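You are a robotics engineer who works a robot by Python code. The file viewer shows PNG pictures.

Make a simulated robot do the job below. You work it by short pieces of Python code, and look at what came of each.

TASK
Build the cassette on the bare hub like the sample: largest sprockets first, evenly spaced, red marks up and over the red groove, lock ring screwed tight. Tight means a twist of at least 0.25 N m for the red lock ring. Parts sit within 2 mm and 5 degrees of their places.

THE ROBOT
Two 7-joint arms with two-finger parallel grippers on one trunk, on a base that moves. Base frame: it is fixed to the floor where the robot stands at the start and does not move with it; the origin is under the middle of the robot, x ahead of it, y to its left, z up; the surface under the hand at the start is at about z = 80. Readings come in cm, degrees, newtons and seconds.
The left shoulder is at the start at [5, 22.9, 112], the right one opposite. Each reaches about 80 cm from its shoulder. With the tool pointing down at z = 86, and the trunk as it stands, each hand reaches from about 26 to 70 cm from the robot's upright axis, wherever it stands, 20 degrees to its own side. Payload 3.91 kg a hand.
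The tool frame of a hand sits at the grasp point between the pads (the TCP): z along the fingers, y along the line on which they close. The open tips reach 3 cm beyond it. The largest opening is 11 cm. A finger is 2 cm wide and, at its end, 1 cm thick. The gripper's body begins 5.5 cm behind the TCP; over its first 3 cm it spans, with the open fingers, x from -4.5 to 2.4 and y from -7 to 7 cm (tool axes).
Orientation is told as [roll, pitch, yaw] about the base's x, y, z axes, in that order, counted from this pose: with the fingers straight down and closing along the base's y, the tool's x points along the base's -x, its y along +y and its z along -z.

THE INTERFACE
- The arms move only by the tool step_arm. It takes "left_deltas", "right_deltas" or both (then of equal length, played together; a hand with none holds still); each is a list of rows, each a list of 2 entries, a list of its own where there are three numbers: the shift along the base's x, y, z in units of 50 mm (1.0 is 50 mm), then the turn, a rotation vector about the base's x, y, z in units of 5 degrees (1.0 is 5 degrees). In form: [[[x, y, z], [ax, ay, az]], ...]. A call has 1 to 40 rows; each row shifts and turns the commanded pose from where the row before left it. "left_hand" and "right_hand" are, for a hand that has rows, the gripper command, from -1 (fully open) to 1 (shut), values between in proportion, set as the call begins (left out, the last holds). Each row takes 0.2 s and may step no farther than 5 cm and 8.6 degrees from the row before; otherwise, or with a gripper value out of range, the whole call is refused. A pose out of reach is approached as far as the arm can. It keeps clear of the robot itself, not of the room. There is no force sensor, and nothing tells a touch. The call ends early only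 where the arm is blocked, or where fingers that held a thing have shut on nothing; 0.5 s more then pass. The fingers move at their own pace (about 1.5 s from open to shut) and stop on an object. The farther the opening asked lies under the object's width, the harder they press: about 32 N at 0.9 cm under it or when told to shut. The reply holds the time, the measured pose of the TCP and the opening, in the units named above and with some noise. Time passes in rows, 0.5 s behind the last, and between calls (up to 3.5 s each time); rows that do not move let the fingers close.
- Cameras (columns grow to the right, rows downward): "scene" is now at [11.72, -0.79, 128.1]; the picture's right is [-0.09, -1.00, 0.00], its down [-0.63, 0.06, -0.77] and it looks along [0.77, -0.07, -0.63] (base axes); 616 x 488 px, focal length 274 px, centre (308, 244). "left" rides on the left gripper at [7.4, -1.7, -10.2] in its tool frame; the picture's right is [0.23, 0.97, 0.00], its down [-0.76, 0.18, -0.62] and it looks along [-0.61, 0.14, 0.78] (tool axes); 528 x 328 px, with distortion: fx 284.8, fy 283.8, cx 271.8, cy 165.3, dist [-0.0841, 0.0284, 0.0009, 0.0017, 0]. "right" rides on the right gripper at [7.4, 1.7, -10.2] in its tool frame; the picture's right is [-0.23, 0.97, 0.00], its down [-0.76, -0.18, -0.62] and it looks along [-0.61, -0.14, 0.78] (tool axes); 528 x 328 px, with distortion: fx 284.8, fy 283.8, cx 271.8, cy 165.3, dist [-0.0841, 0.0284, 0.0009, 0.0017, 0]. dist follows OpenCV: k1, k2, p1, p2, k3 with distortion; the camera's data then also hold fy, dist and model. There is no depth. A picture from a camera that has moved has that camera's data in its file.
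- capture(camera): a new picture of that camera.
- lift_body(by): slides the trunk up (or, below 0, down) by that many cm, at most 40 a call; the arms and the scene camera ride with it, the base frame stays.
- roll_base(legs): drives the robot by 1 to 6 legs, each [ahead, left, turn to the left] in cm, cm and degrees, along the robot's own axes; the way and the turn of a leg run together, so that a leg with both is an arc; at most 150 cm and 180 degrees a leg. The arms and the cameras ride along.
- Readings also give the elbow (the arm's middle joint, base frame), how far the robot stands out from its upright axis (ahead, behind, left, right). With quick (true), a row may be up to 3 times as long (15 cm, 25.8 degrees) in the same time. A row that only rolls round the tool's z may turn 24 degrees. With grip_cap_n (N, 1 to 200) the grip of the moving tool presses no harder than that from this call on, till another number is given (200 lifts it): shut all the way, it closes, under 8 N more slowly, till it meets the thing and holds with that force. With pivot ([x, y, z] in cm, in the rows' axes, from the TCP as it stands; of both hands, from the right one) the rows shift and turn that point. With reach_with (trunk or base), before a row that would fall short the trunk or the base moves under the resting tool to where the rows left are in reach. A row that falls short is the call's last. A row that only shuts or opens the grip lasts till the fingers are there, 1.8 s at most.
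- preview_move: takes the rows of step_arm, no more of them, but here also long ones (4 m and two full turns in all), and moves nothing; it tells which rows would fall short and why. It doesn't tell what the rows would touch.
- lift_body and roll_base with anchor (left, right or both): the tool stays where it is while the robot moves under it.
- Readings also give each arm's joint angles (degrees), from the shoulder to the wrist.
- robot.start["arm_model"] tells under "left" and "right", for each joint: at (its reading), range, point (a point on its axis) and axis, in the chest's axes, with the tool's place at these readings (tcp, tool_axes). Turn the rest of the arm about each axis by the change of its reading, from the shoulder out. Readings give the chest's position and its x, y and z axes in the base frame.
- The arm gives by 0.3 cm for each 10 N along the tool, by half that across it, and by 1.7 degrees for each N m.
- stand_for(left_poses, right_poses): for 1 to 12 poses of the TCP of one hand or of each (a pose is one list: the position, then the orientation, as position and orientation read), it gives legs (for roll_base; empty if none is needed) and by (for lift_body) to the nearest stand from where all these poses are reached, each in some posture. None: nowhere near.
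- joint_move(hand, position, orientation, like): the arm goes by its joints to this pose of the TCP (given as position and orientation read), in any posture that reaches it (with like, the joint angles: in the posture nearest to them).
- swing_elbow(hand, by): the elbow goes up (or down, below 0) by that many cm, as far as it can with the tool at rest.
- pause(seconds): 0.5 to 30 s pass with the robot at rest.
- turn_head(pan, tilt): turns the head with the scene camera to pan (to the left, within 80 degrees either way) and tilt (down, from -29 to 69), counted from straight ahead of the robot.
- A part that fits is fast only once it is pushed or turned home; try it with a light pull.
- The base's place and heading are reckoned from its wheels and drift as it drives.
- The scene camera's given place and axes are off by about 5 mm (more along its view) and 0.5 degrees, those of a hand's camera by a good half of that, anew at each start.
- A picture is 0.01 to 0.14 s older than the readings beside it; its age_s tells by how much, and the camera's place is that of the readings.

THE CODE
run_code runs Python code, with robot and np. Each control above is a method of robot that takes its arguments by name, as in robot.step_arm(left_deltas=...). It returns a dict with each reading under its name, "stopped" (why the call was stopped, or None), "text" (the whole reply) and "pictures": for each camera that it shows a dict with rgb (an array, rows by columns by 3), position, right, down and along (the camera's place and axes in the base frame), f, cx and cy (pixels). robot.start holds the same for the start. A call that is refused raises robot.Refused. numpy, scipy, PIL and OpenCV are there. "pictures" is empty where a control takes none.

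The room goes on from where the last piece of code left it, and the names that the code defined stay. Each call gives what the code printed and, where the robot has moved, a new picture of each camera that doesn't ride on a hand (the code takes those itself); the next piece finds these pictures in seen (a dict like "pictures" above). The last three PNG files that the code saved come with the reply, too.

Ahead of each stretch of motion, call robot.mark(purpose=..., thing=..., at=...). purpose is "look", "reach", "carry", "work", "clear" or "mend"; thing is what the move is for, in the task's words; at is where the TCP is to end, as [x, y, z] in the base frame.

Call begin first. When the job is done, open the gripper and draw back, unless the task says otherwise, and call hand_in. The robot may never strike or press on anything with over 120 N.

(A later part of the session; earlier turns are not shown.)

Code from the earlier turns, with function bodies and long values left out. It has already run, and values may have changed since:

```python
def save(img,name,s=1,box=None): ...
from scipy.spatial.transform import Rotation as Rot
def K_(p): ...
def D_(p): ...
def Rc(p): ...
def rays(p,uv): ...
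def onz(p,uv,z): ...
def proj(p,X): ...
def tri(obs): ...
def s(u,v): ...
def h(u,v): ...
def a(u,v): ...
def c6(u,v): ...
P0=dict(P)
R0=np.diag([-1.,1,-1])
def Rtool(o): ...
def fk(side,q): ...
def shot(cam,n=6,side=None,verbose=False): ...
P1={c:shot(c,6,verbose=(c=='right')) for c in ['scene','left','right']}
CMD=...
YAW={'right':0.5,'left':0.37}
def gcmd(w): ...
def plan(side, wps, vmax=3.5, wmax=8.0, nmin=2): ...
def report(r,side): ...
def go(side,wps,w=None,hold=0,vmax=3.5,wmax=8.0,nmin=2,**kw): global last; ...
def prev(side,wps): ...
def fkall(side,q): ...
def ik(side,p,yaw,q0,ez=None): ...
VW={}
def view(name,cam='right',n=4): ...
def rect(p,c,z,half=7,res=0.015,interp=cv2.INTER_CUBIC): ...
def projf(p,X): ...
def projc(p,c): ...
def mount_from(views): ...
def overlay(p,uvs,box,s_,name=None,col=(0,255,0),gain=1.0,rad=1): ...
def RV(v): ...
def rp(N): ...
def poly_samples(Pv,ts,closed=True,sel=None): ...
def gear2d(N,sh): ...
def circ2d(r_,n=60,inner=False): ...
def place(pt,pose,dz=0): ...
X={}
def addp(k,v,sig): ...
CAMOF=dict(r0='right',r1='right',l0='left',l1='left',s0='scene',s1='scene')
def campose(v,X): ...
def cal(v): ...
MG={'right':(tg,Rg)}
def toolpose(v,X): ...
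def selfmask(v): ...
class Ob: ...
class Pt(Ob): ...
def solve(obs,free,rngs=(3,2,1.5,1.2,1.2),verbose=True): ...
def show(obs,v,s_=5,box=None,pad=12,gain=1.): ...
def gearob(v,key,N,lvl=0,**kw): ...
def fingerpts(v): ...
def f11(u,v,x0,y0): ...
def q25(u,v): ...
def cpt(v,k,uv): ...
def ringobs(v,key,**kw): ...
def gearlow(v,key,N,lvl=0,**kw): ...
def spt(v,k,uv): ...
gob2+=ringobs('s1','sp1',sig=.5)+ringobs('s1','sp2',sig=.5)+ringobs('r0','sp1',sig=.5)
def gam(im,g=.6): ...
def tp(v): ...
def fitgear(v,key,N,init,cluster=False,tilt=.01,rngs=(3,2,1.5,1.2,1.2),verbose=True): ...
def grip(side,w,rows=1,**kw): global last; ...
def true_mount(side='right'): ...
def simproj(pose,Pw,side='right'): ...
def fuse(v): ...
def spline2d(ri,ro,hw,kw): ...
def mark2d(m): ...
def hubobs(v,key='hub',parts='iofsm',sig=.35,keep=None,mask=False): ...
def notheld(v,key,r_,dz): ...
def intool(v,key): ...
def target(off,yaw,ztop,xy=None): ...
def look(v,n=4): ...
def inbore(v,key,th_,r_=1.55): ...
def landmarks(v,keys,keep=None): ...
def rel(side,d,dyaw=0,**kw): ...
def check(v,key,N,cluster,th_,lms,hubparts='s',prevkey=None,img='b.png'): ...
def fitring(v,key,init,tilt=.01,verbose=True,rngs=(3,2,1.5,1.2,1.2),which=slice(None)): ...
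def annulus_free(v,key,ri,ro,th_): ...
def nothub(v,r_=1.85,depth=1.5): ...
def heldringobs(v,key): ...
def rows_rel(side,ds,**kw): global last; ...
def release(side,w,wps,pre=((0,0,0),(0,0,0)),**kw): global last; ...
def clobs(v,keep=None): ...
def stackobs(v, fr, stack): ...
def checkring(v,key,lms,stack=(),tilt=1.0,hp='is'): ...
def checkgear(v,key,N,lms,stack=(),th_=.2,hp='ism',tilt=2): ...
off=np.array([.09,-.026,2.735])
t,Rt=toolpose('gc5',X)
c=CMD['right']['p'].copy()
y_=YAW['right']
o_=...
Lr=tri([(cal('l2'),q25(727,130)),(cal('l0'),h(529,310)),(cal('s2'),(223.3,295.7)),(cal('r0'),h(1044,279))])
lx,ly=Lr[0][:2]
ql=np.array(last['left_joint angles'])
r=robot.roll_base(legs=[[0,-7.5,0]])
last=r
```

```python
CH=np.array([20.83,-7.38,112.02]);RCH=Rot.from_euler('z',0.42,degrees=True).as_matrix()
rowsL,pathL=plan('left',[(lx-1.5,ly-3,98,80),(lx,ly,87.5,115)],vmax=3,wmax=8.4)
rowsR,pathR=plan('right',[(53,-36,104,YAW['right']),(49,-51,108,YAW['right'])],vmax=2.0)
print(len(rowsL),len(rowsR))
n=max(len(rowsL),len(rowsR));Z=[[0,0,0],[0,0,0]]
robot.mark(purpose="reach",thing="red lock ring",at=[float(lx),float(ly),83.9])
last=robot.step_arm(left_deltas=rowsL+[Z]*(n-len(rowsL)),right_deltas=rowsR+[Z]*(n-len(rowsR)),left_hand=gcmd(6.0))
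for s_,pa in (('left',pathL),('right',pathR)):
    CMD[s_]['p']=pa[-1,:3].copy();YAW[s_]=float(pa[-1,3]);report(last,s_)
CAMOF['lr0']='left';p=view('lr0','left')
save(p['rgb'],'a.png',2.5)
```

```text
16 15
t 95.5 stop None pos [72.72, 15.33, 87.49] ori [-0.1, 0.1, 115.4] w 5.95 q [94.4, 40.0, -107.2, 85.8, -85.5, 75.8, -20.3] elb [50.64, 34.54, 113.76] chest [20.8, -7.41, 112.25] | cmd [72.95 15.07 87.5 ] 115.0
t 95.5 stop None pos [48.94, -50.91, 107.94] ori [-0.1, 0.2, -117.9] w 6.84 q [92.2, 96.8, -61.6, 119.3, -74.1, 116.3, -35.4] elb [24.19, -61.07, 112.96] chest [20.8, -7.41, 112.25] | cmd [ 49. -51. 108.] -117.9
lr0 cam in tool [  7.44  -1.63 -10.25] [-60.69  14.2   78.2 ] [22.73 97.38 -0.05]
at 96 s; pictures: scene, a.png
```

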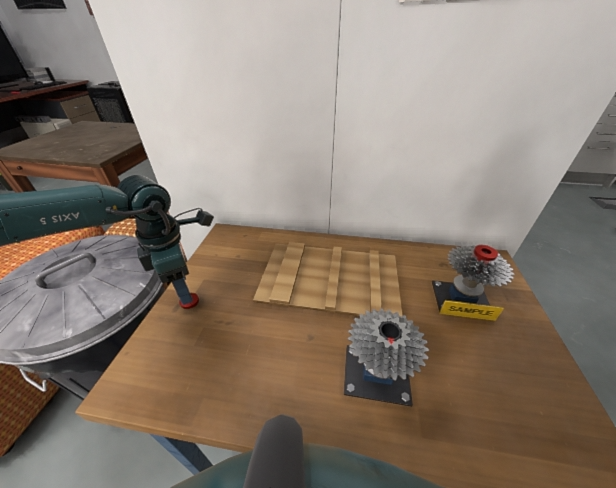

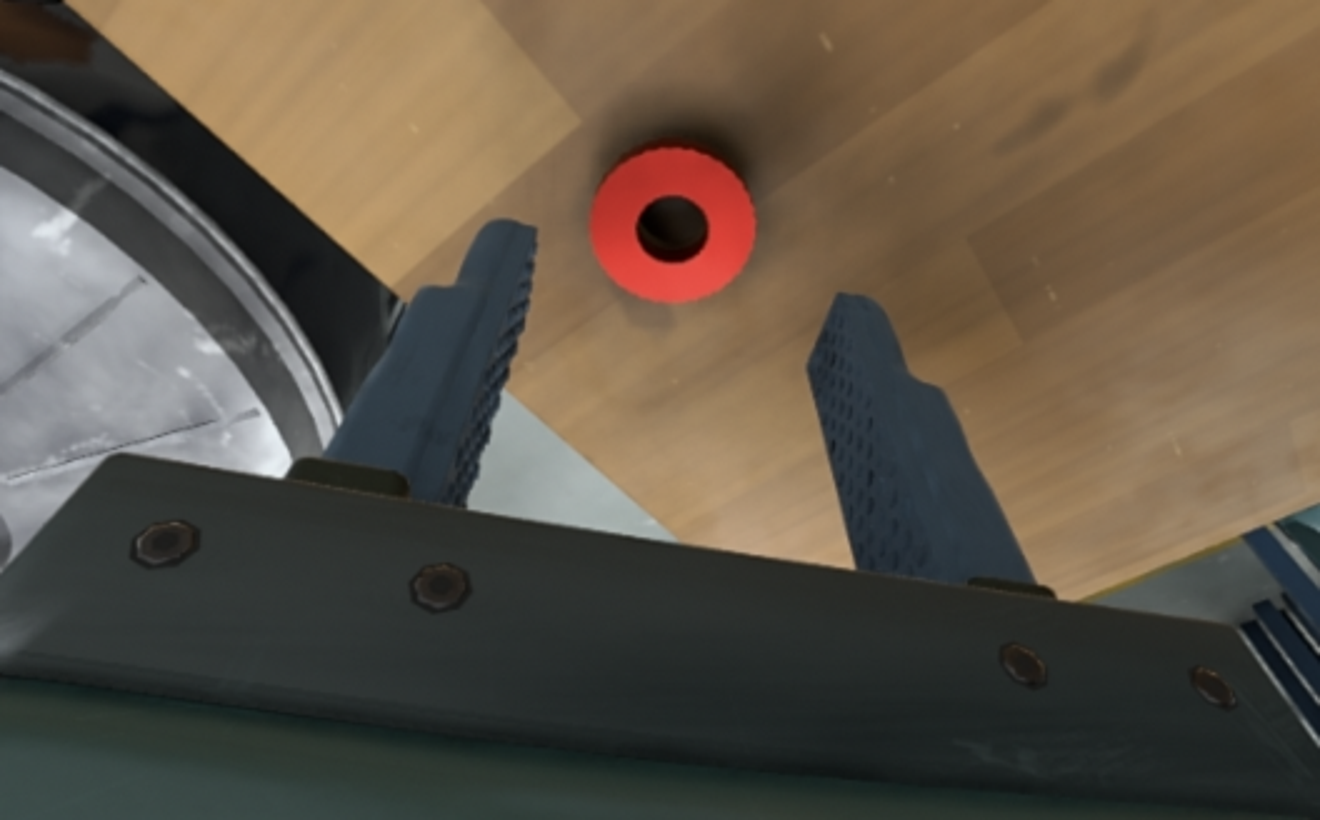

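```python
P0['left'].update(tcp=np.array([46.92,10.46,116.7]),ori=np.array([0,0,0.]),w=11.02);P1['left'].update(tcp=np.array([67.66,10.74,116.65]),ori=np.array([0,.1,.3]),w=11.02)
MG['left']=mount_from([VW[k] for k in ['l0','l1','l2','l3','lr0']]);print(MG['left'])
for v in ['l2','l3','lr0']: addp('v_'+v,np.zeros(6),[.06]*3+[.08]*3)
X['m_left'][:]=0
fp=lambda v: Pt(v,fingerpts(v),['fing'],np.zeros((4,2))).uv(X)
print(fp('l2'),fp('lr0'))
save(np.vstack([np.hstack([overlay(VW['l3'],fp('l3'),(115,68,185,128),11,gain=1.5,rad=3),overlay(VW['l2'],fp('l2'),(350,115,420,175),11,gain=1.5,rad=3)]),
 np.hstack([overlay(VW['lr0'],fp('lr0'),(175,78,245,138),11,gain=1.4,rad=3),overlay(VW['lr0'],fp('lr0'),(305,105,375,165),11,gain=1.4,rad=3)])]),'a.png')
save(gam(VW['lr0']['rgb'],.7),'b.png',13,(227,48,311,130))
```

```text
(array([  7.4 ,  -1.76, -10.39]), array([[ 0.23, -0.76, -0.61],
       [ 0.97,  0.18,  0.14],
       [-0.  , -0.62,  0.78]]))
[[374.27 126.58]
 [360.28 153.39]
 [168.36  83.08]
 [167.79 115.62]] [[330.8  116.94]
 [319.31 145.14]
 [218.96  93.26]
 [214.82 124.62]]
at 96 s; pictures: a.png, b.png
```

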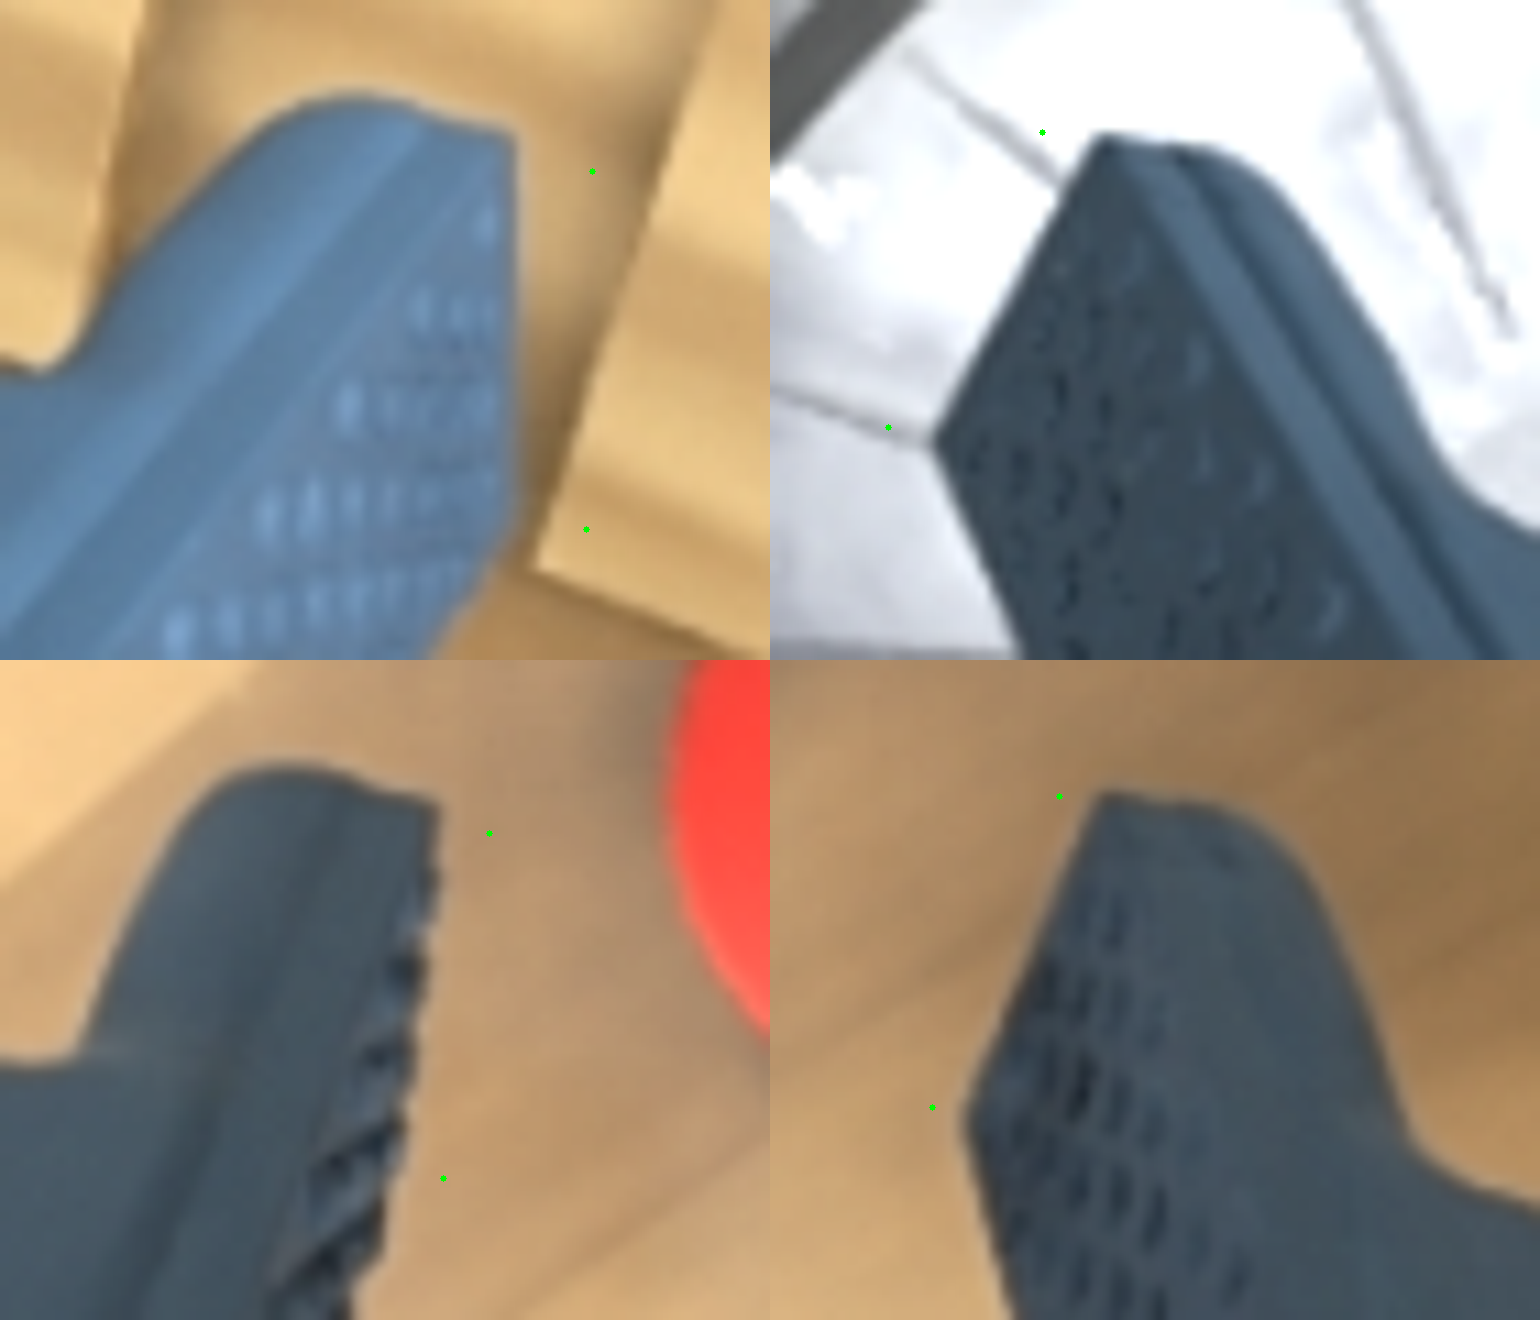

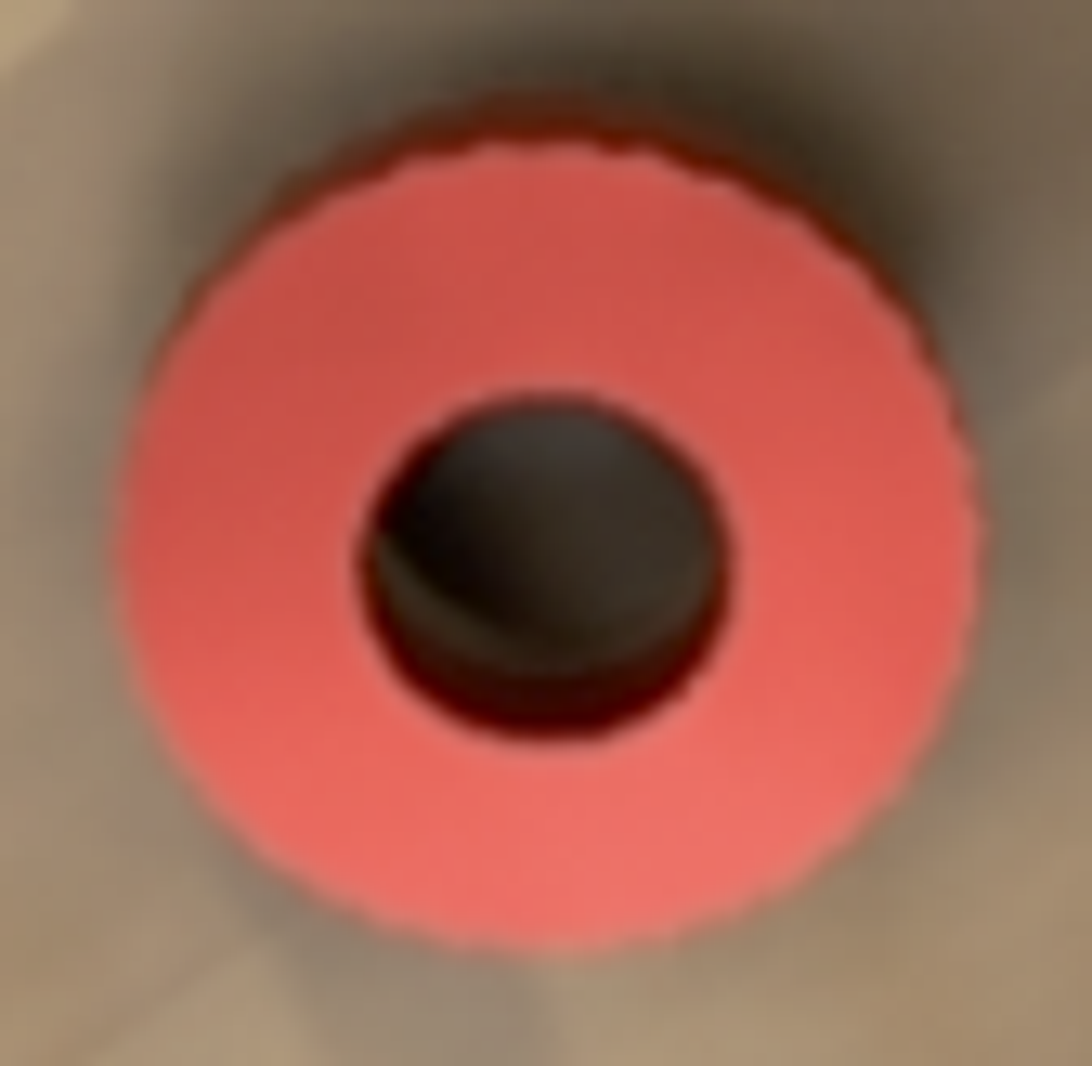

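```python
addp('m_left',[0,-.1,.6,0,0,0],[.4,.4,.6,.3,.3,.3])
fobsL=[Pt('l2',fingerpts('l2'),['fing'],[f11(1095-770,131,350,115),f11(930-770,442,350,115),f11(517,135,115,68),f11(517,513,115,68)],sig=.4,name='fing'),
       Pt('lr0',fingerpts('lr0'),['fing'],[f11(1098-770,790-660,305,105),f11(962-770,1115-660,305,105),f11(442,802-660,175,78),f11(396,1170-660,175,78)],sig=.6,name='fing')]
solve(fobsL,['m_left'],rngs=(1,))
print(tri([(cal('l2'),q25(727,130)),(cal('l3'),h(670,125)),(cal('lr0'),(227+547/13-.5,48+568/13-.5)),(cal('s2'),(222.4,296.2))]))
Lc=tri([(cal('l2'),q25(727,130)),(cal('l3'),h(670,125)),(cal('lr0'),(227+547/13-.5,48+568/13-.5))]);print(Lc)
addp('lr',np.r_[Lc[0],0],[1,1,1,1e-3]);addp('lrd',[.9,2.1,.6],[.3,.3,.3])
def lockobs(v,key,sig=.35,low=False):
    o=[Ob(v,lambda X:place(circ2d(X['lrd'][1],90),X[key]),[key,'lrd'],name='lo',face='all',sig=sig,thr=8),
       Ob(v,lambda X:place(circ2d(X['lrd'][0],40,inner=True),X[key]),[key,'lrd'],name='li',face='all',sig=sig,thr=8)]
    if low: o+=[Ob(v,lambda X:place(circ2d(X['lrd'][0],40,inner=True),X[key],-X['lrd'][2]),[key,'lrd'],name='lib',face='toward',sig=.6,thr=2,keep=inbore(v,key,0,.75))]
    return o
lob=lockobs('lr0','lr',low=True)+lockobs('l2','lr',.5)+lockobs('l3','lr',.5)+lockobs('l1','lr',.5)+lockobs('l0','lr',.6)+lockobs('r0','lr',.6)
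gl=[o for o in gob2 if o.v in('l1','l0')]
addp('v_l3',np.zeros(6),[.08]*3+[.1]*3);addp('v_lr0',np.zeros(6),[.08]*3+[.1]*3)
solve(fobsL+gl+lob,['m_left','lr','lrd','v_l0','v_l1','v_l2','v_l3','v_lr0'],rngs=(3,2,1.5,1.2,1.2))
t,Rt=toolpose('lr0',X);print('in tool',Rt.T@(X['lr'][:3]-t),'world d',X['lr'][:3]-t)
print('table z by plank corner',tri([(cal('l2'),q25(682,219)),(cal('l3'),h(622,195)),(cal('lr0'),q25(580,122))]))
print('table corner',tri([(cal('l2'),q25(633,469)),(cal('l3'),h(568,386)),(cal('s2'),(239.5,221.5))]))
ex=np.concatenate([projf(cal('lr0'),place(circ2d(X['lrd'][0],40),X['lr'],dz)[0]) for dz in (-1.4,)])
im=show(lob,'lr0',11,box=(227,48,311,130))
save(np.hstack([gam(im,.6),gam(overlay(VW['lr0'],ex,(248,71,289,112),22,gain=3,rad=2),.8)[:,:640]]),'a.png')
VW['s4']=shot('scene',8);CAMOF['s4']='scene'
save(np.hstack([gam(overlay(VW['s2'],[],(203,277,243,317),16),.7),gam(overlay(VW['s0'],[],(213,220,253,260),16),.7)]),'b.png')
save(np.hstack([gam(overlay(VW['s4'],[],(440,235,520,315),9),.7),gam(overlay(VW['s4'],[],(348,305,428,385),9),.7)]),'c.png')
```

```text
m_left [ 0.03  -0.091  0.821 -0.     0.022 -0.153] +- [0.075 0.071 0.028 0.28  0.259 0.11 ]
[('l2', 'fing', 8, 0.16), ('lr0', 'fing', 8, 0.53)]
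(array([72.88, 15.04, 81.29]), [array([ 1. , -0.6]), array([0.3, 1.2]), array([ 2. , -1.5]), array([ 0.4, -0. ])])
(array([72.88, 15.01, 81.31]), [array([ 0.8, -0.6]), array([0.1, 1.2]), array([ 2.4, -1.9])])
m_left [-0.07  -0.111  0.799 -0.073  0.398 -0.127] +- [0.018 0.018 0.023 0.055 0.051 0.04 ]
lr [72.99  15.187 81.103 -0.   ] +- [0.022 0.018 0.029 0.001]
lrd [0.859 1.976 0.734] +- [0.004 0.005 0.031]
v_l0 [-0.076  0.007 -0.002  0.001  0.063 -0.015] +- [0.032 0.033 0.032 0.039 0.04  0.038]
v_l1 [-0.018  0.061  0.018  0.018 -0.023  0.054] +- [0.031 0.03  0.03  0.039 0.04  0.038]
v_l2 [ 0.002  0.047 -0.01   0.065  0.005  0.019] +- [0.048 0.047 0.057 0.059 0.059 0.078]
v_l3 [ 0.071 -0.007  0.026  0.001 -0.095 -0.028] +- [0.061 0.061 0.074 0.073 0.074 0.097]
v_lr0 [ 0.138 -0.078  0.01  -0.048 -0.056 -0.011] +- [0.036 0.033 0.044 0.091 0.092 0.099]
[('l2', 'fing', 8, 0.22), ('lr0', 'fing', 8, 0.62), ('l1', 'g15', 56, 0.15), ('l1', 'g15b', 53, 0.3), ('l1', 'g28', 81, 0.15), ('l1', 'g28b', 82, 0.29), ('l1', 'g13', 32, 0.15), ('l1', 'g13b', 21, 0.15), ('l0', 'g28', 59, 0.3), ('l0', 'g28b', 64, 0.37), ('l0', 'g18', 67, 0.15), ('l0', 'g18b', 62, 0.15), ('lr0', 'lo', 90, 0.15), ('lr0', 'li', 40, 0.15), ('lr0', 'lib', 12, 0.22), ('l2', 'lo', 90, 0.15), ('l2', 'li', 40, 0.15), ('l3', 'lo', 90, 0.15), ('l3', 'li', 40, 0.15), ('l1', 'lo', 90, 0.15), ('l1', 'li', 40, 0.15), ('l0', 'lo', 90, 0.15), ('l0', 'li', 40, 0.29), ('r0', 'lo', 53, 0.28), ('r0', 'li', 29, 0.29)]
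in tool [ 0.03 -0.19  6.25] world d [ 0.21  0.04 -6.25]
table z by plank corner (array([76.82, 12.53, 87.42]), [array([-4.9, -1.3]), array([5.2, 0. ]), array([-5.4, -4.4])])
table corner (array([104.51,  15.52,  79.27]), [array([-0.4,  0.2]), array([ 0.1, -0.1]), array([-0.2,  0.1])])
at 96 s; pictures: a.png, b.png, c.png
```

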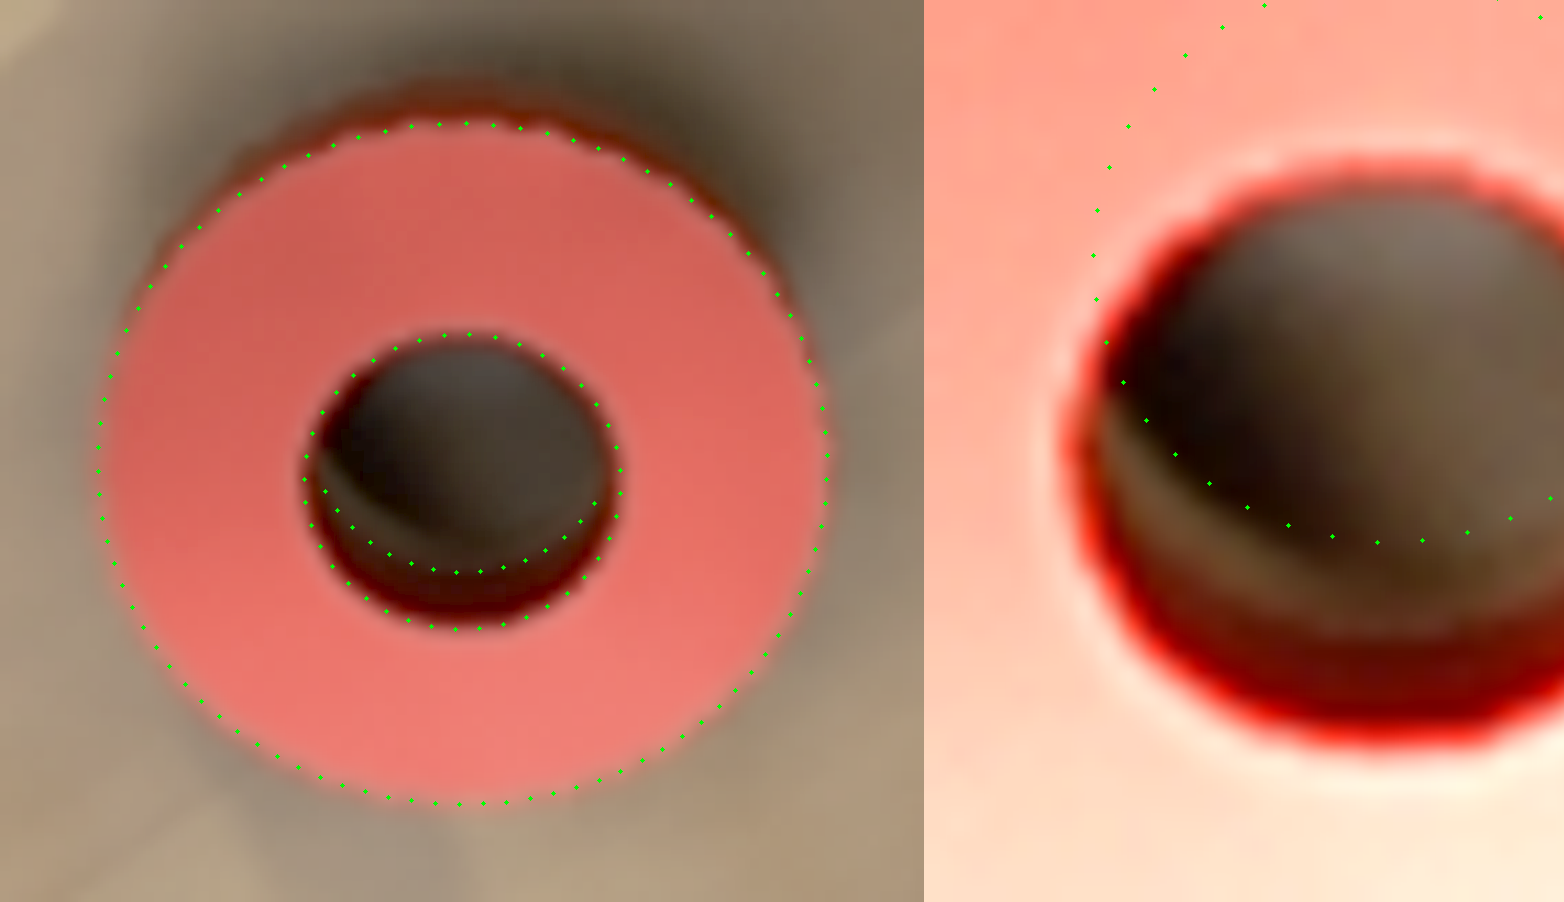

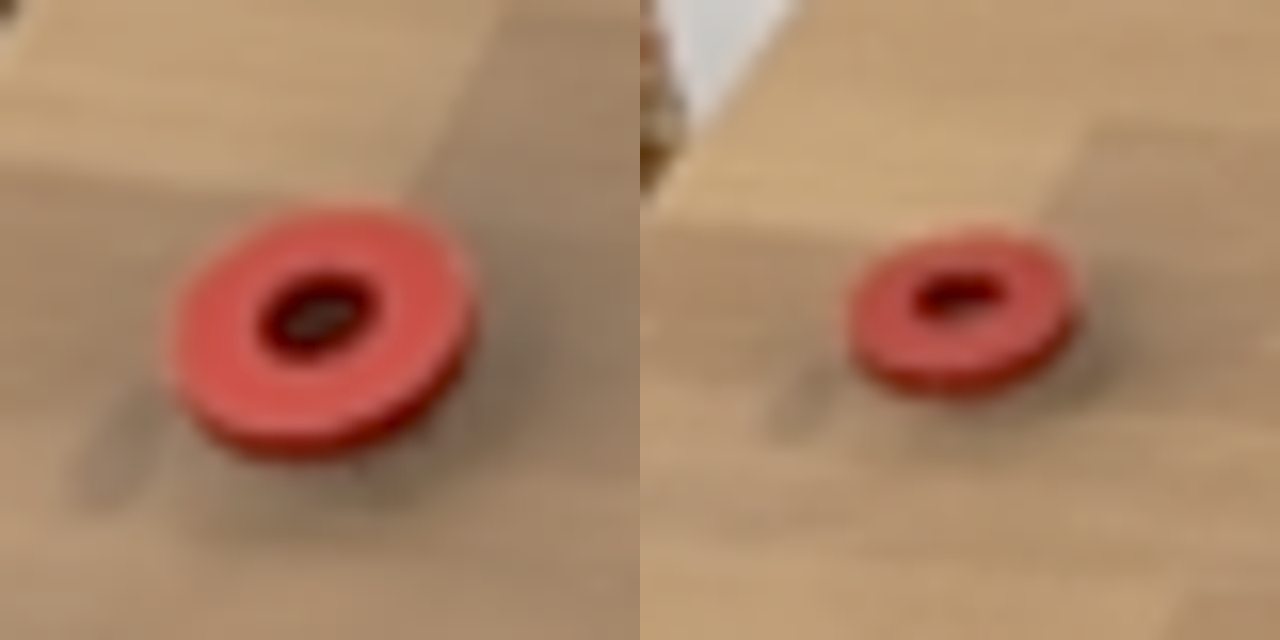

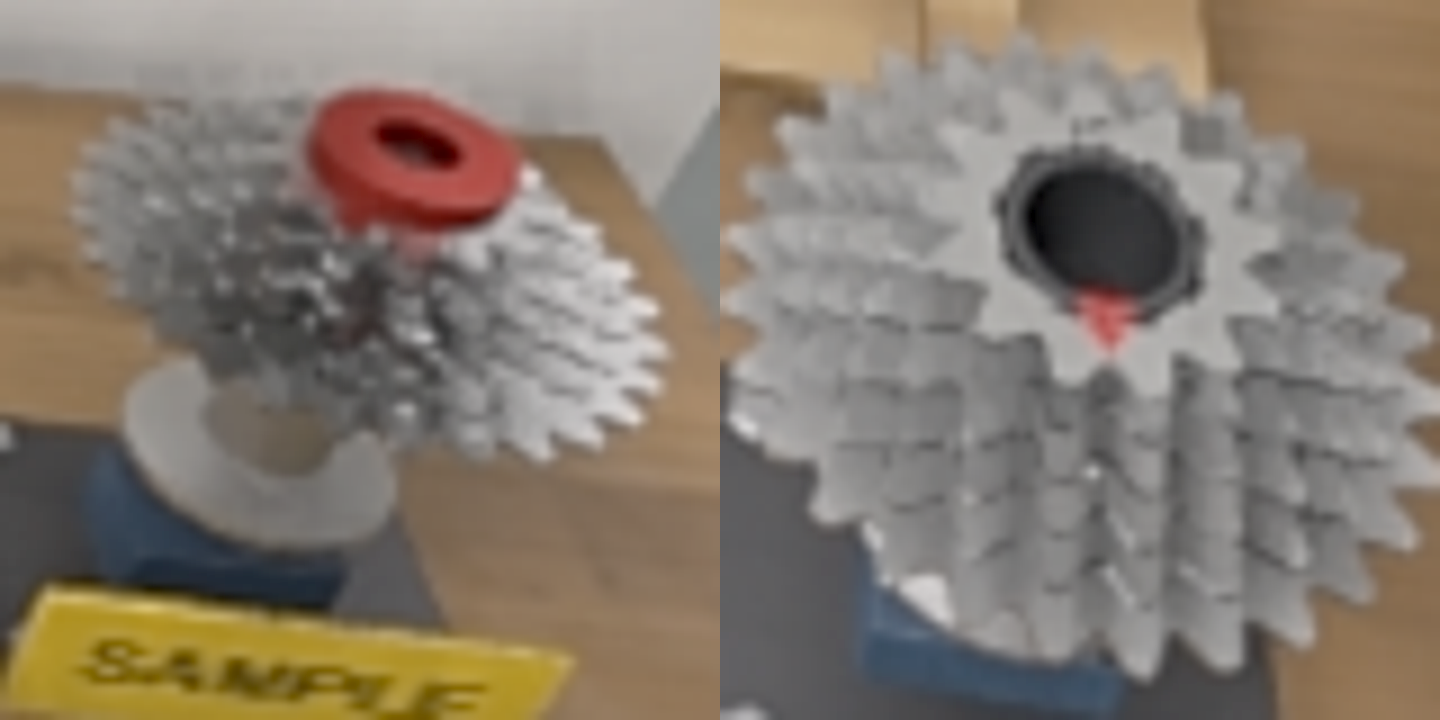

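```python
def lookL(v,sig=.07):
    CAMOF[v]='left';p=view(v,'left')
    tgl,Rgl=MG['left'];tc,Rr=p['position'].copy(),Rc(p);Rt1=Rr@Rgl.T;t1=tc-Rt1@tgl
    t3,Rt3,_=fkall('left',p['q']);t3=t3+np.array(last['chest position'])-CH
    print('  cam',t1,'read',p['tcp'],'fk',t3)
    t=(t1+p['tcp'])/2;Rt=Rot.from_matrix([Rt1,Rtool(p['ori'])]).mean().as_matrix()
    Rn=Rt@Rgl;p.update(position=t+Rt@tgl,right=Rn[:,0],down=Rn[:,1],along=Rn[:,2],Rc=Rn)
    addp('v_'+v,np.zeros(6),[sig]*3+[.08]*3);return p
def fitlock(v,key,init,tilt=.01,verbose=True,rngs=(3,2,1.5,1.2)):
    addp(key,np.r_[init[:3],0,0,0],[1,1,1,1e-3,tilt,tilt]);ob=lockobs(v,key)
    solve(ob,[key],rngs,verbose);t,Rt=toolpose(v,X)
    with np.printoptions(precision=3): print('  in tool',Rt.T@(X[key][:3]-t),'world d',X[key][:3]-t)
    return ob
rel('left',[.15,.05,-3.5],vmax=1.6)
p=lookL('lr1')
ob1=fitlock('lr1','lr_1',X['lr'],rngs=(4,3,2,1.5,1.2))
save(gam(show(ob1,'lr1',7,box=(190,60,360,180)),.8),'a.png')
```

```text
t 96.7 stop None pos [73.05, 15.23, 83.95] ori [-0.1, 0.1, 115.2] w 5.95 q [90.5, 38.5, -108.0, 83.0, -87.4, 72.4, -21.0] elb [50.86, 33.6, 111.99] chest [20.82, -7.41, 112.25] | cmd [73.1  15.12 84.  ] 115.0
lr1 cam in tool [  7.44  -1.77 -10.37] [-60.87  14.27  78.04] [22.94 97.33  0.1 ]
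  cam [73.06 15.21 83.95] read [73.05 15.23 83.95] fk [73.12 15.21 83.92]
lr_1 [72.876 15.325 81.244 -0.     0.    -0.   ] +- [0.005 0.006 0.013 0.001 0.01  0.01 ]
[('lr1', 'lo', 90, 0.15), ('lr1', 'li', 40, 0.15)]
  in tool [-0.173  0.124  2.705] world d [-0.18   0.104 -2.705]
at 97 s; pictures: scene, a.png
```

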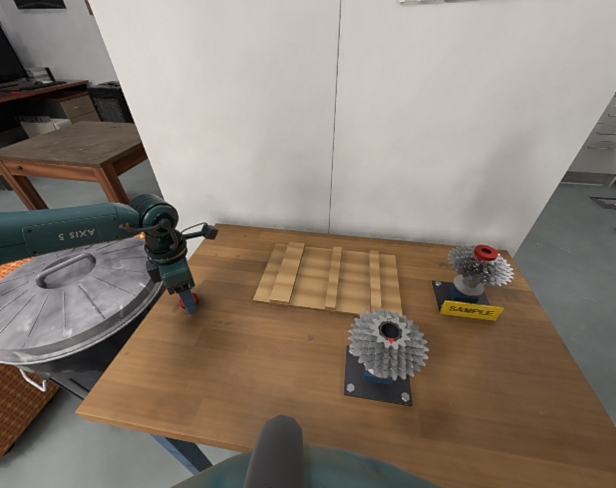

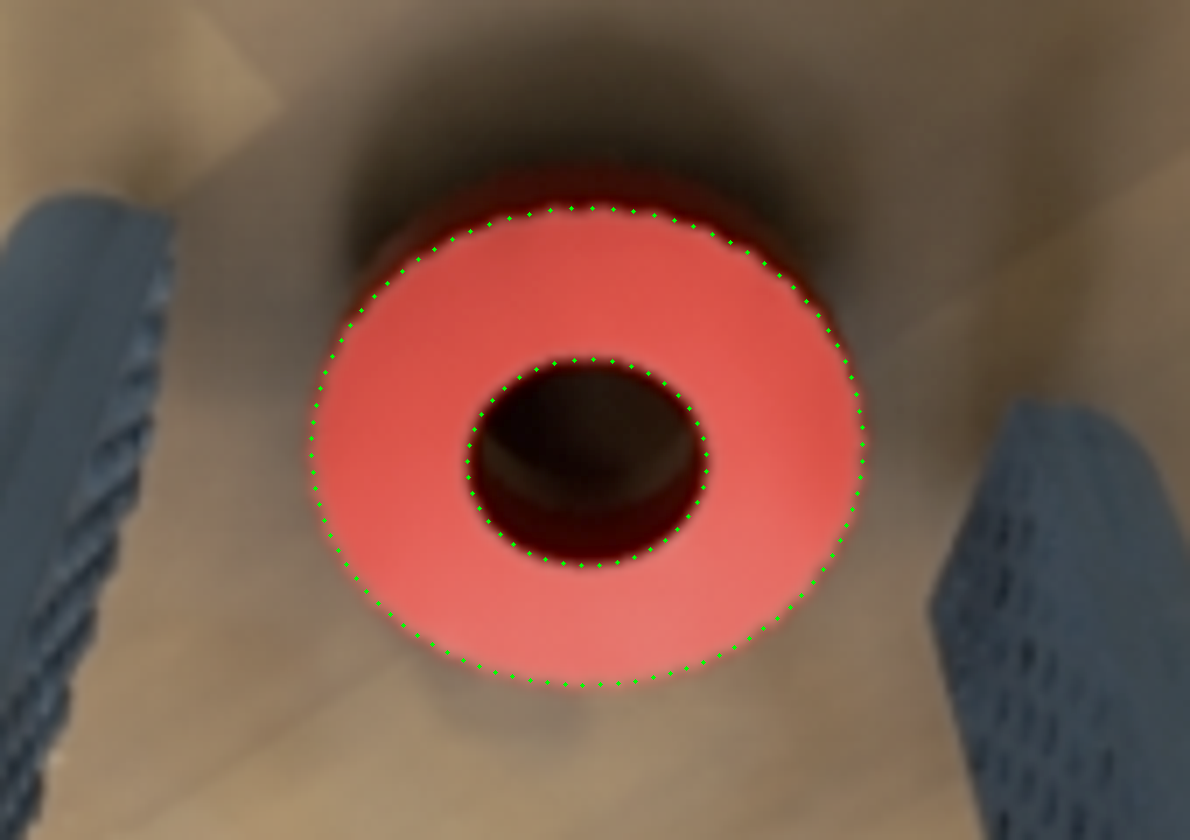

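```python
rows_rel('left',[[-.15,.11,-.13]])
grip('left',2.9,grip_cap_n=25)
p=lookL('lr2')
ob2=fitlock('lr2','lr_2',X['lr_1'],rngs=(4,3,2,1.5,1.2))
save(gam(show(ob2,'lr2',7,box=(190,60,360,180)),.8),'a.png')
prev('left',[(lx,ly,88,115),(69,7,95,160),(62,-8,99,210),(55.3,-20.2,99,245),(54.5,-21.6,97.5,245),(54.5,-21.6,96.4,245),(54.5,-21.6,96.4,80),(54.5,-21.6,96.4,-70)])
```

```text
t 97.2 stop None pos [73.02, 15.25, 83.8] ori [-0.1, 0.1, 115.2] w 5.95 q [90.4, 38.7, -108.1, 83.3, -87.6, 72.2, -21.0] elb [50.65, 33.79, 112.07] chest [20.81, -7.41, 112.25] | cmd [72.95 15.23 83.87] 115.0
t 98.4 stop None pos [72.91, 15.24, 83.88] ori [-0.2, 0.1, 115.2] w 3.91 q [90.5, 38.8, -108.1, 83.5, -87.7, 72.2, -20.8] elb [50.86, 33.91, 111.92] chest [20.81, -7.41, 112.25] | cmd [72.95 15.23 83.87] 115.0
lr2 cam in tool [  7.38  -1.88 -10.27] [-60.71  14.22  78.18] [22.82 97.36 -0.  ]
  cam [73.01 15.3  83.76] read [72.91 15.24 83.88] fk [72.98 15.29 83.85]
lr_2 [72.964 15.264 81.219 -0.    -0.    -0.   ] +- [0.006 0.007 0.015 0.001 0.01  0.01 ]
[('lr2', 'lo', 69, 0.29), ('lr2', 'li', 40, 0.15)]
  in tool [0.003 0.011 2.601] world d [ 0.002 -0.008 -2.601]
every row is in reach
at 98 s; pictures: scene, a.png
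```

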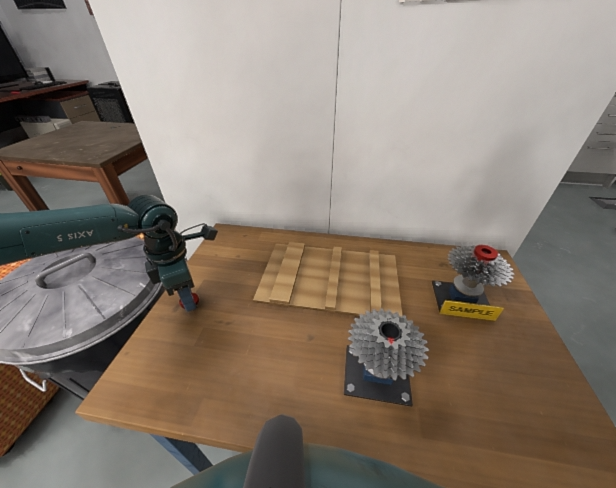

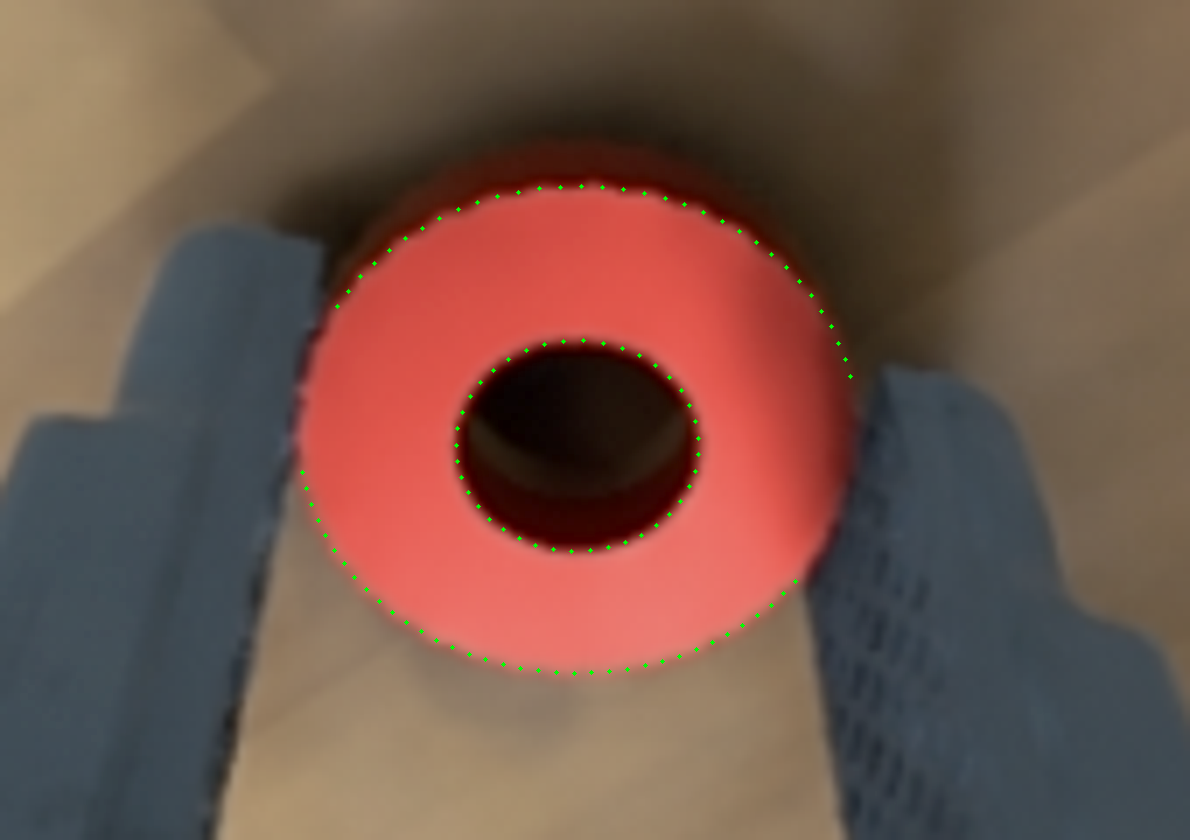

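```python
offL=np.array([0.003,.011,2.60])
c=CMD['left']['p'].copy();hx,hy=X['hub'][:2]
robot.mark(purpose="carry",thing="red lock ring into the hub",at=[float(hx),float(hy),96.6])
go('left',[(c[0],c[1],86,115),(70,9,94,150),(62.5,-6.5,99,205),(hx+.8,hy+1.5,99,243),(hx+.1,hy+.2,98,245),(hx,hy,97.5,245)],vmax=3,wmax=8.4)
X['g13h'][:]=np.r_[X['hub'][:2],X['g15h'][2]+.5,166.43,0,0]
STK=[('g18h',18),('g15h',15),('g13h',13)]
def checkL(v,key,held=True,rngs=(3,2.5,2,1.5,1.2,1.2),img='a.png',tilt=2,init=None,verbose=False,search=False):
    p=lookL(v);addp('v_'+v,np.r_[VL0],[.15]*3+[.12,.12,.25])
    t,Rt=toolpose(v,X)
    addp(key,np.r_[t+Rt@offL if init is None else init,0,0,0],[1,1,1,1e-3,tilt,tilt]);ob=lockobs(v,key)
    solve(ob,[key],(4,3,2,1.5),False)
    k1=notheld(v,key,2.15,0);k2=notheld(v,key,2.15,-.7);fr=lambda P_,uv:k1(P_,uv)&k2(P_,uv)
    lm=stackobs(v,fr,STK)+[gearlow(v,'clh',28,2,keep=notheld(v,'clh',5.2,-.5))]
    if search:
        best=None;v0=X['v_'+v].copy()
        for dx in np.arange(-.45,.46,.15):
            for dy in np.arange(-.45,.46,.15):
                X['v_'+v][:]=v0+[dx,dy,0,0,0,0];sc=0
                for o in lm: o.measure(X,1.5);sc+=np.sum(np.abs(o.res(X))*o.sig<1.2)
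                if best is None or sc>best[0]: best=(sc,dx,dy)
        print('search',best);X['v_'+v][:]=v0+[best[1],best[2],0,0,0,0];X[key][:2]+=best[1:]
    solve(lm+ob,['v_'+v,key],rngs,verbose)
    t,Rt=toolpose(v,X);e=Rot.from_matrix(Rt@R0).as_euler('xyz',degrees=True)
    with np.printoptions(precision=3):
        print('RING-HUB',X[key][:3]-X['hub'][:3],'tilt',X[key][4:],'intool',Rt.T@(X[key][:3]-t),'arm err',t-p['cmd'][:3],'yaw err',round((e[2]-p['cmd'][3]+180)%360-180,2),'v',X['v_'+v],
              'res',round(float(np.median(np.abs(np.concatenate([o.res(X)*o.sig for o in lm])))*1.48),2))
    save(gam(show(lm+ob,v,5,box=(150,0,400,200)),.8),img)
    return lm+ob
VL0=np.zeros(6)
ol3=checkL('lr3','lr_3',search=True,verbose=True)
```

```text
t 102.8 stop None pos [54.38, -21.49, 97.46] ori [0.0, -0.2, -115.2] w 3.91 q [111.9, -11.1, -102.3, 86.8, -66.9, 75.5, 157.0] elb [53.49, 7.78, 123.02] chest [20.81, -7.41, 112.29] | cmd [ 54.48 -21.57  97.5 ] 245.0
lr3 cam in tool [  7.46  -1.62 -10.31] [-60.6   14.28  78.25] [22.9  97.35 -0.02]
  cam [ 54.54 -21.48  97.37] read [ 54.38 -21.49  97.46] fk [ 54.45 -21.53  97.46]
search (np.int64(213), np.float64(-1.1102230246251565e-16), np.float64(-1.1102230246251565e-16))
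v_lr3 [ 0.076  0.019  0.024 -0.093  0.085 -0.081] +- [0.02  0.021 0.012 0.07  0.063 0.034]
lr_3 [ 54.509 -21.522  94.794  -0.      0.1     0.073] +- [0.007 0.022 0.04  0.001 0.406 0.379]
[('lr3', 'g13', 9, 0.44), ('lr3', 'g15', 7, 0.44), ('lr3', 'g18', 22, 0.22), ('lr3', 'g21', 34, 0.15), ('lr3', 'g24', 29, 0.15), ('lr3', 'g28', 75, 0.15), ('lr3', 'g28b', 43, 0.15), ('lr3', 'lo', 63, 0.26), ('lr3', 'li', 40, 0.52)]
RING-HUB [0.026 0.049 1.833] tilt [0.1   0.073] intool [-0.024  0.02   2.658] arm err [ 0.026  0.09  -0.049] yaw err -0.25 v [ 0.076  0.019  0.024 -0.093  0.085 -0.081] res 0.15
at 103 s; pictures: scene, a.png
```

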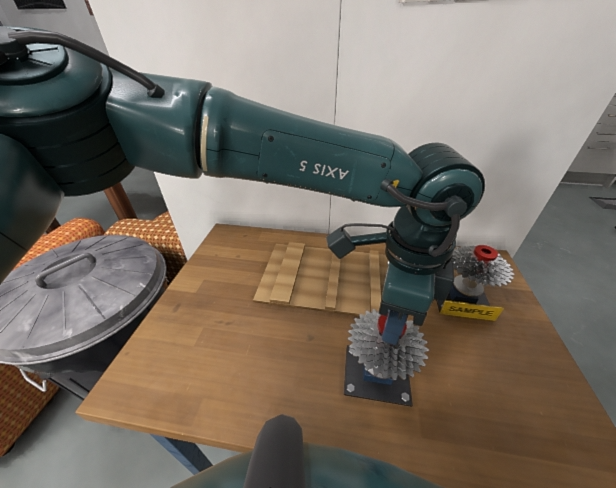

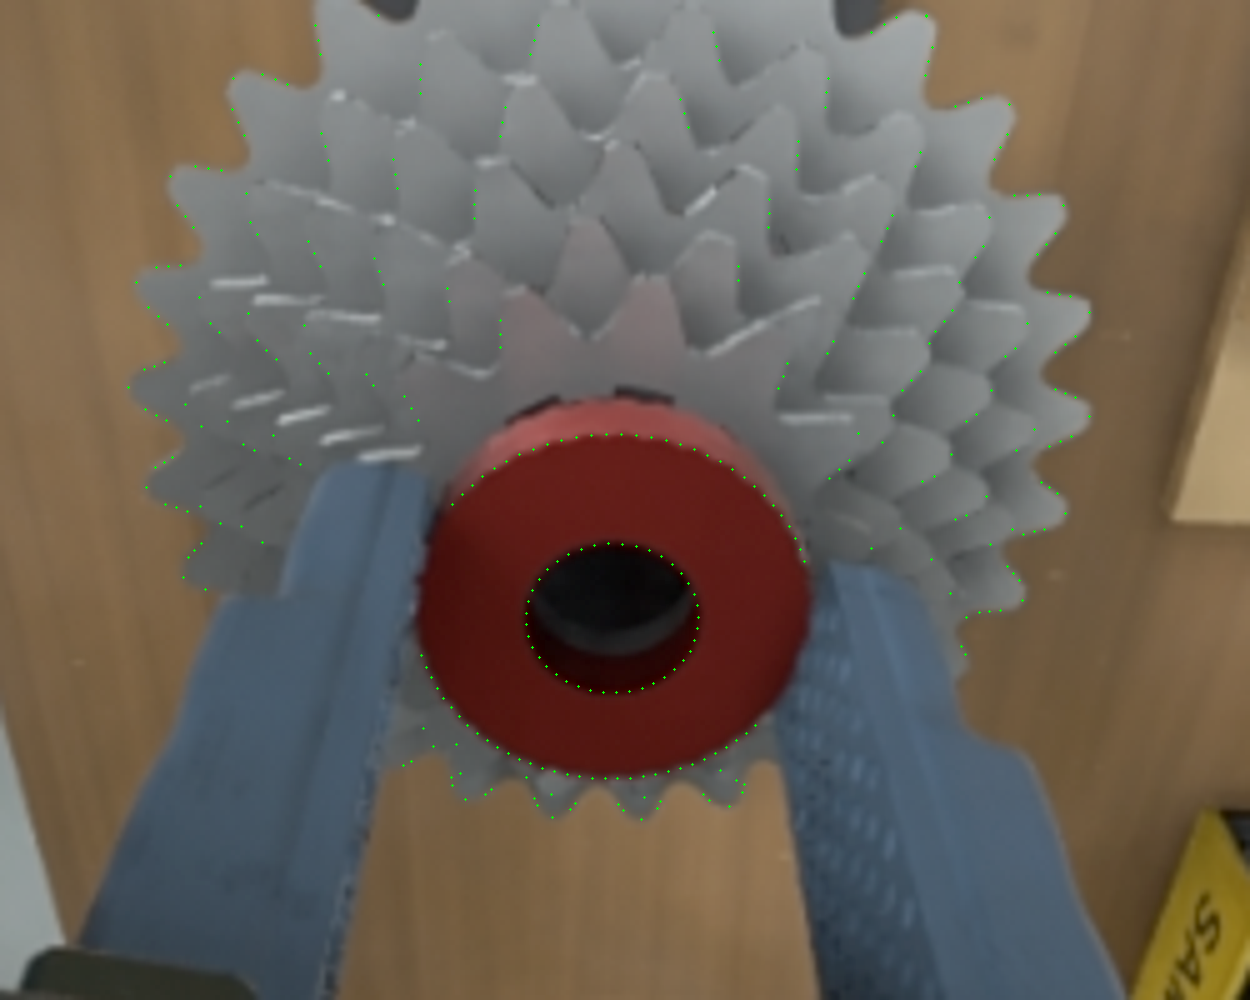

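```python
for dz in (-.6,-.7,-.8): print(dz,np.linalg.norm((onz(cal('lr3'),(150+612/5-.5,400/5-.5),X['lr_3'][2]+dz)-X['lr_3'][:3])[:2]))
VL0=X['v_lr3'].copy()
rows_rel('left',[[-.02,-.03,-.2],[0,-.01,-.2]])
ol4=checkL('lr4','lr_4')
```

```text
-0.6 2.0648353697091615
-0.7 2.024488728893458
-0.8 1.9841420953956257
t 103.4 stop None pos [54.37, -21.52, 97.02] ori [0.0, -0.1, -114.8] w 3.91 q [111.6, -11.2, -102.7, 86.8, -67.1, 75.2, 157.5] elb [53.66, 7.92, 122.77] chest [20.82, -7.41, 112.29] | cmd [ 54.46 -21.61  97.1 ] 245.0
lr4 cam in tool [  7.29  -1.58 -10.44] [-60.73  14.13  78.18] [22.73 97.39  0.05]
  cam [ 54.47 -21.68  97.07] read [ 54.37 -21.52  97.02] fk [ 54.5  -21.5   97.08]
RING-HUB [0.026 0.06  1.496] tilt [ 0.393 -0.112] intool [-0.009  0.016  2.631] arm err [ 0.044  0.124 -0.012] yaw err 0.21 v [ 0.105  0.137  0.022 -0.125  0.13   0.033] res 0.15
at 103 s; pictures: scene, a.png
```

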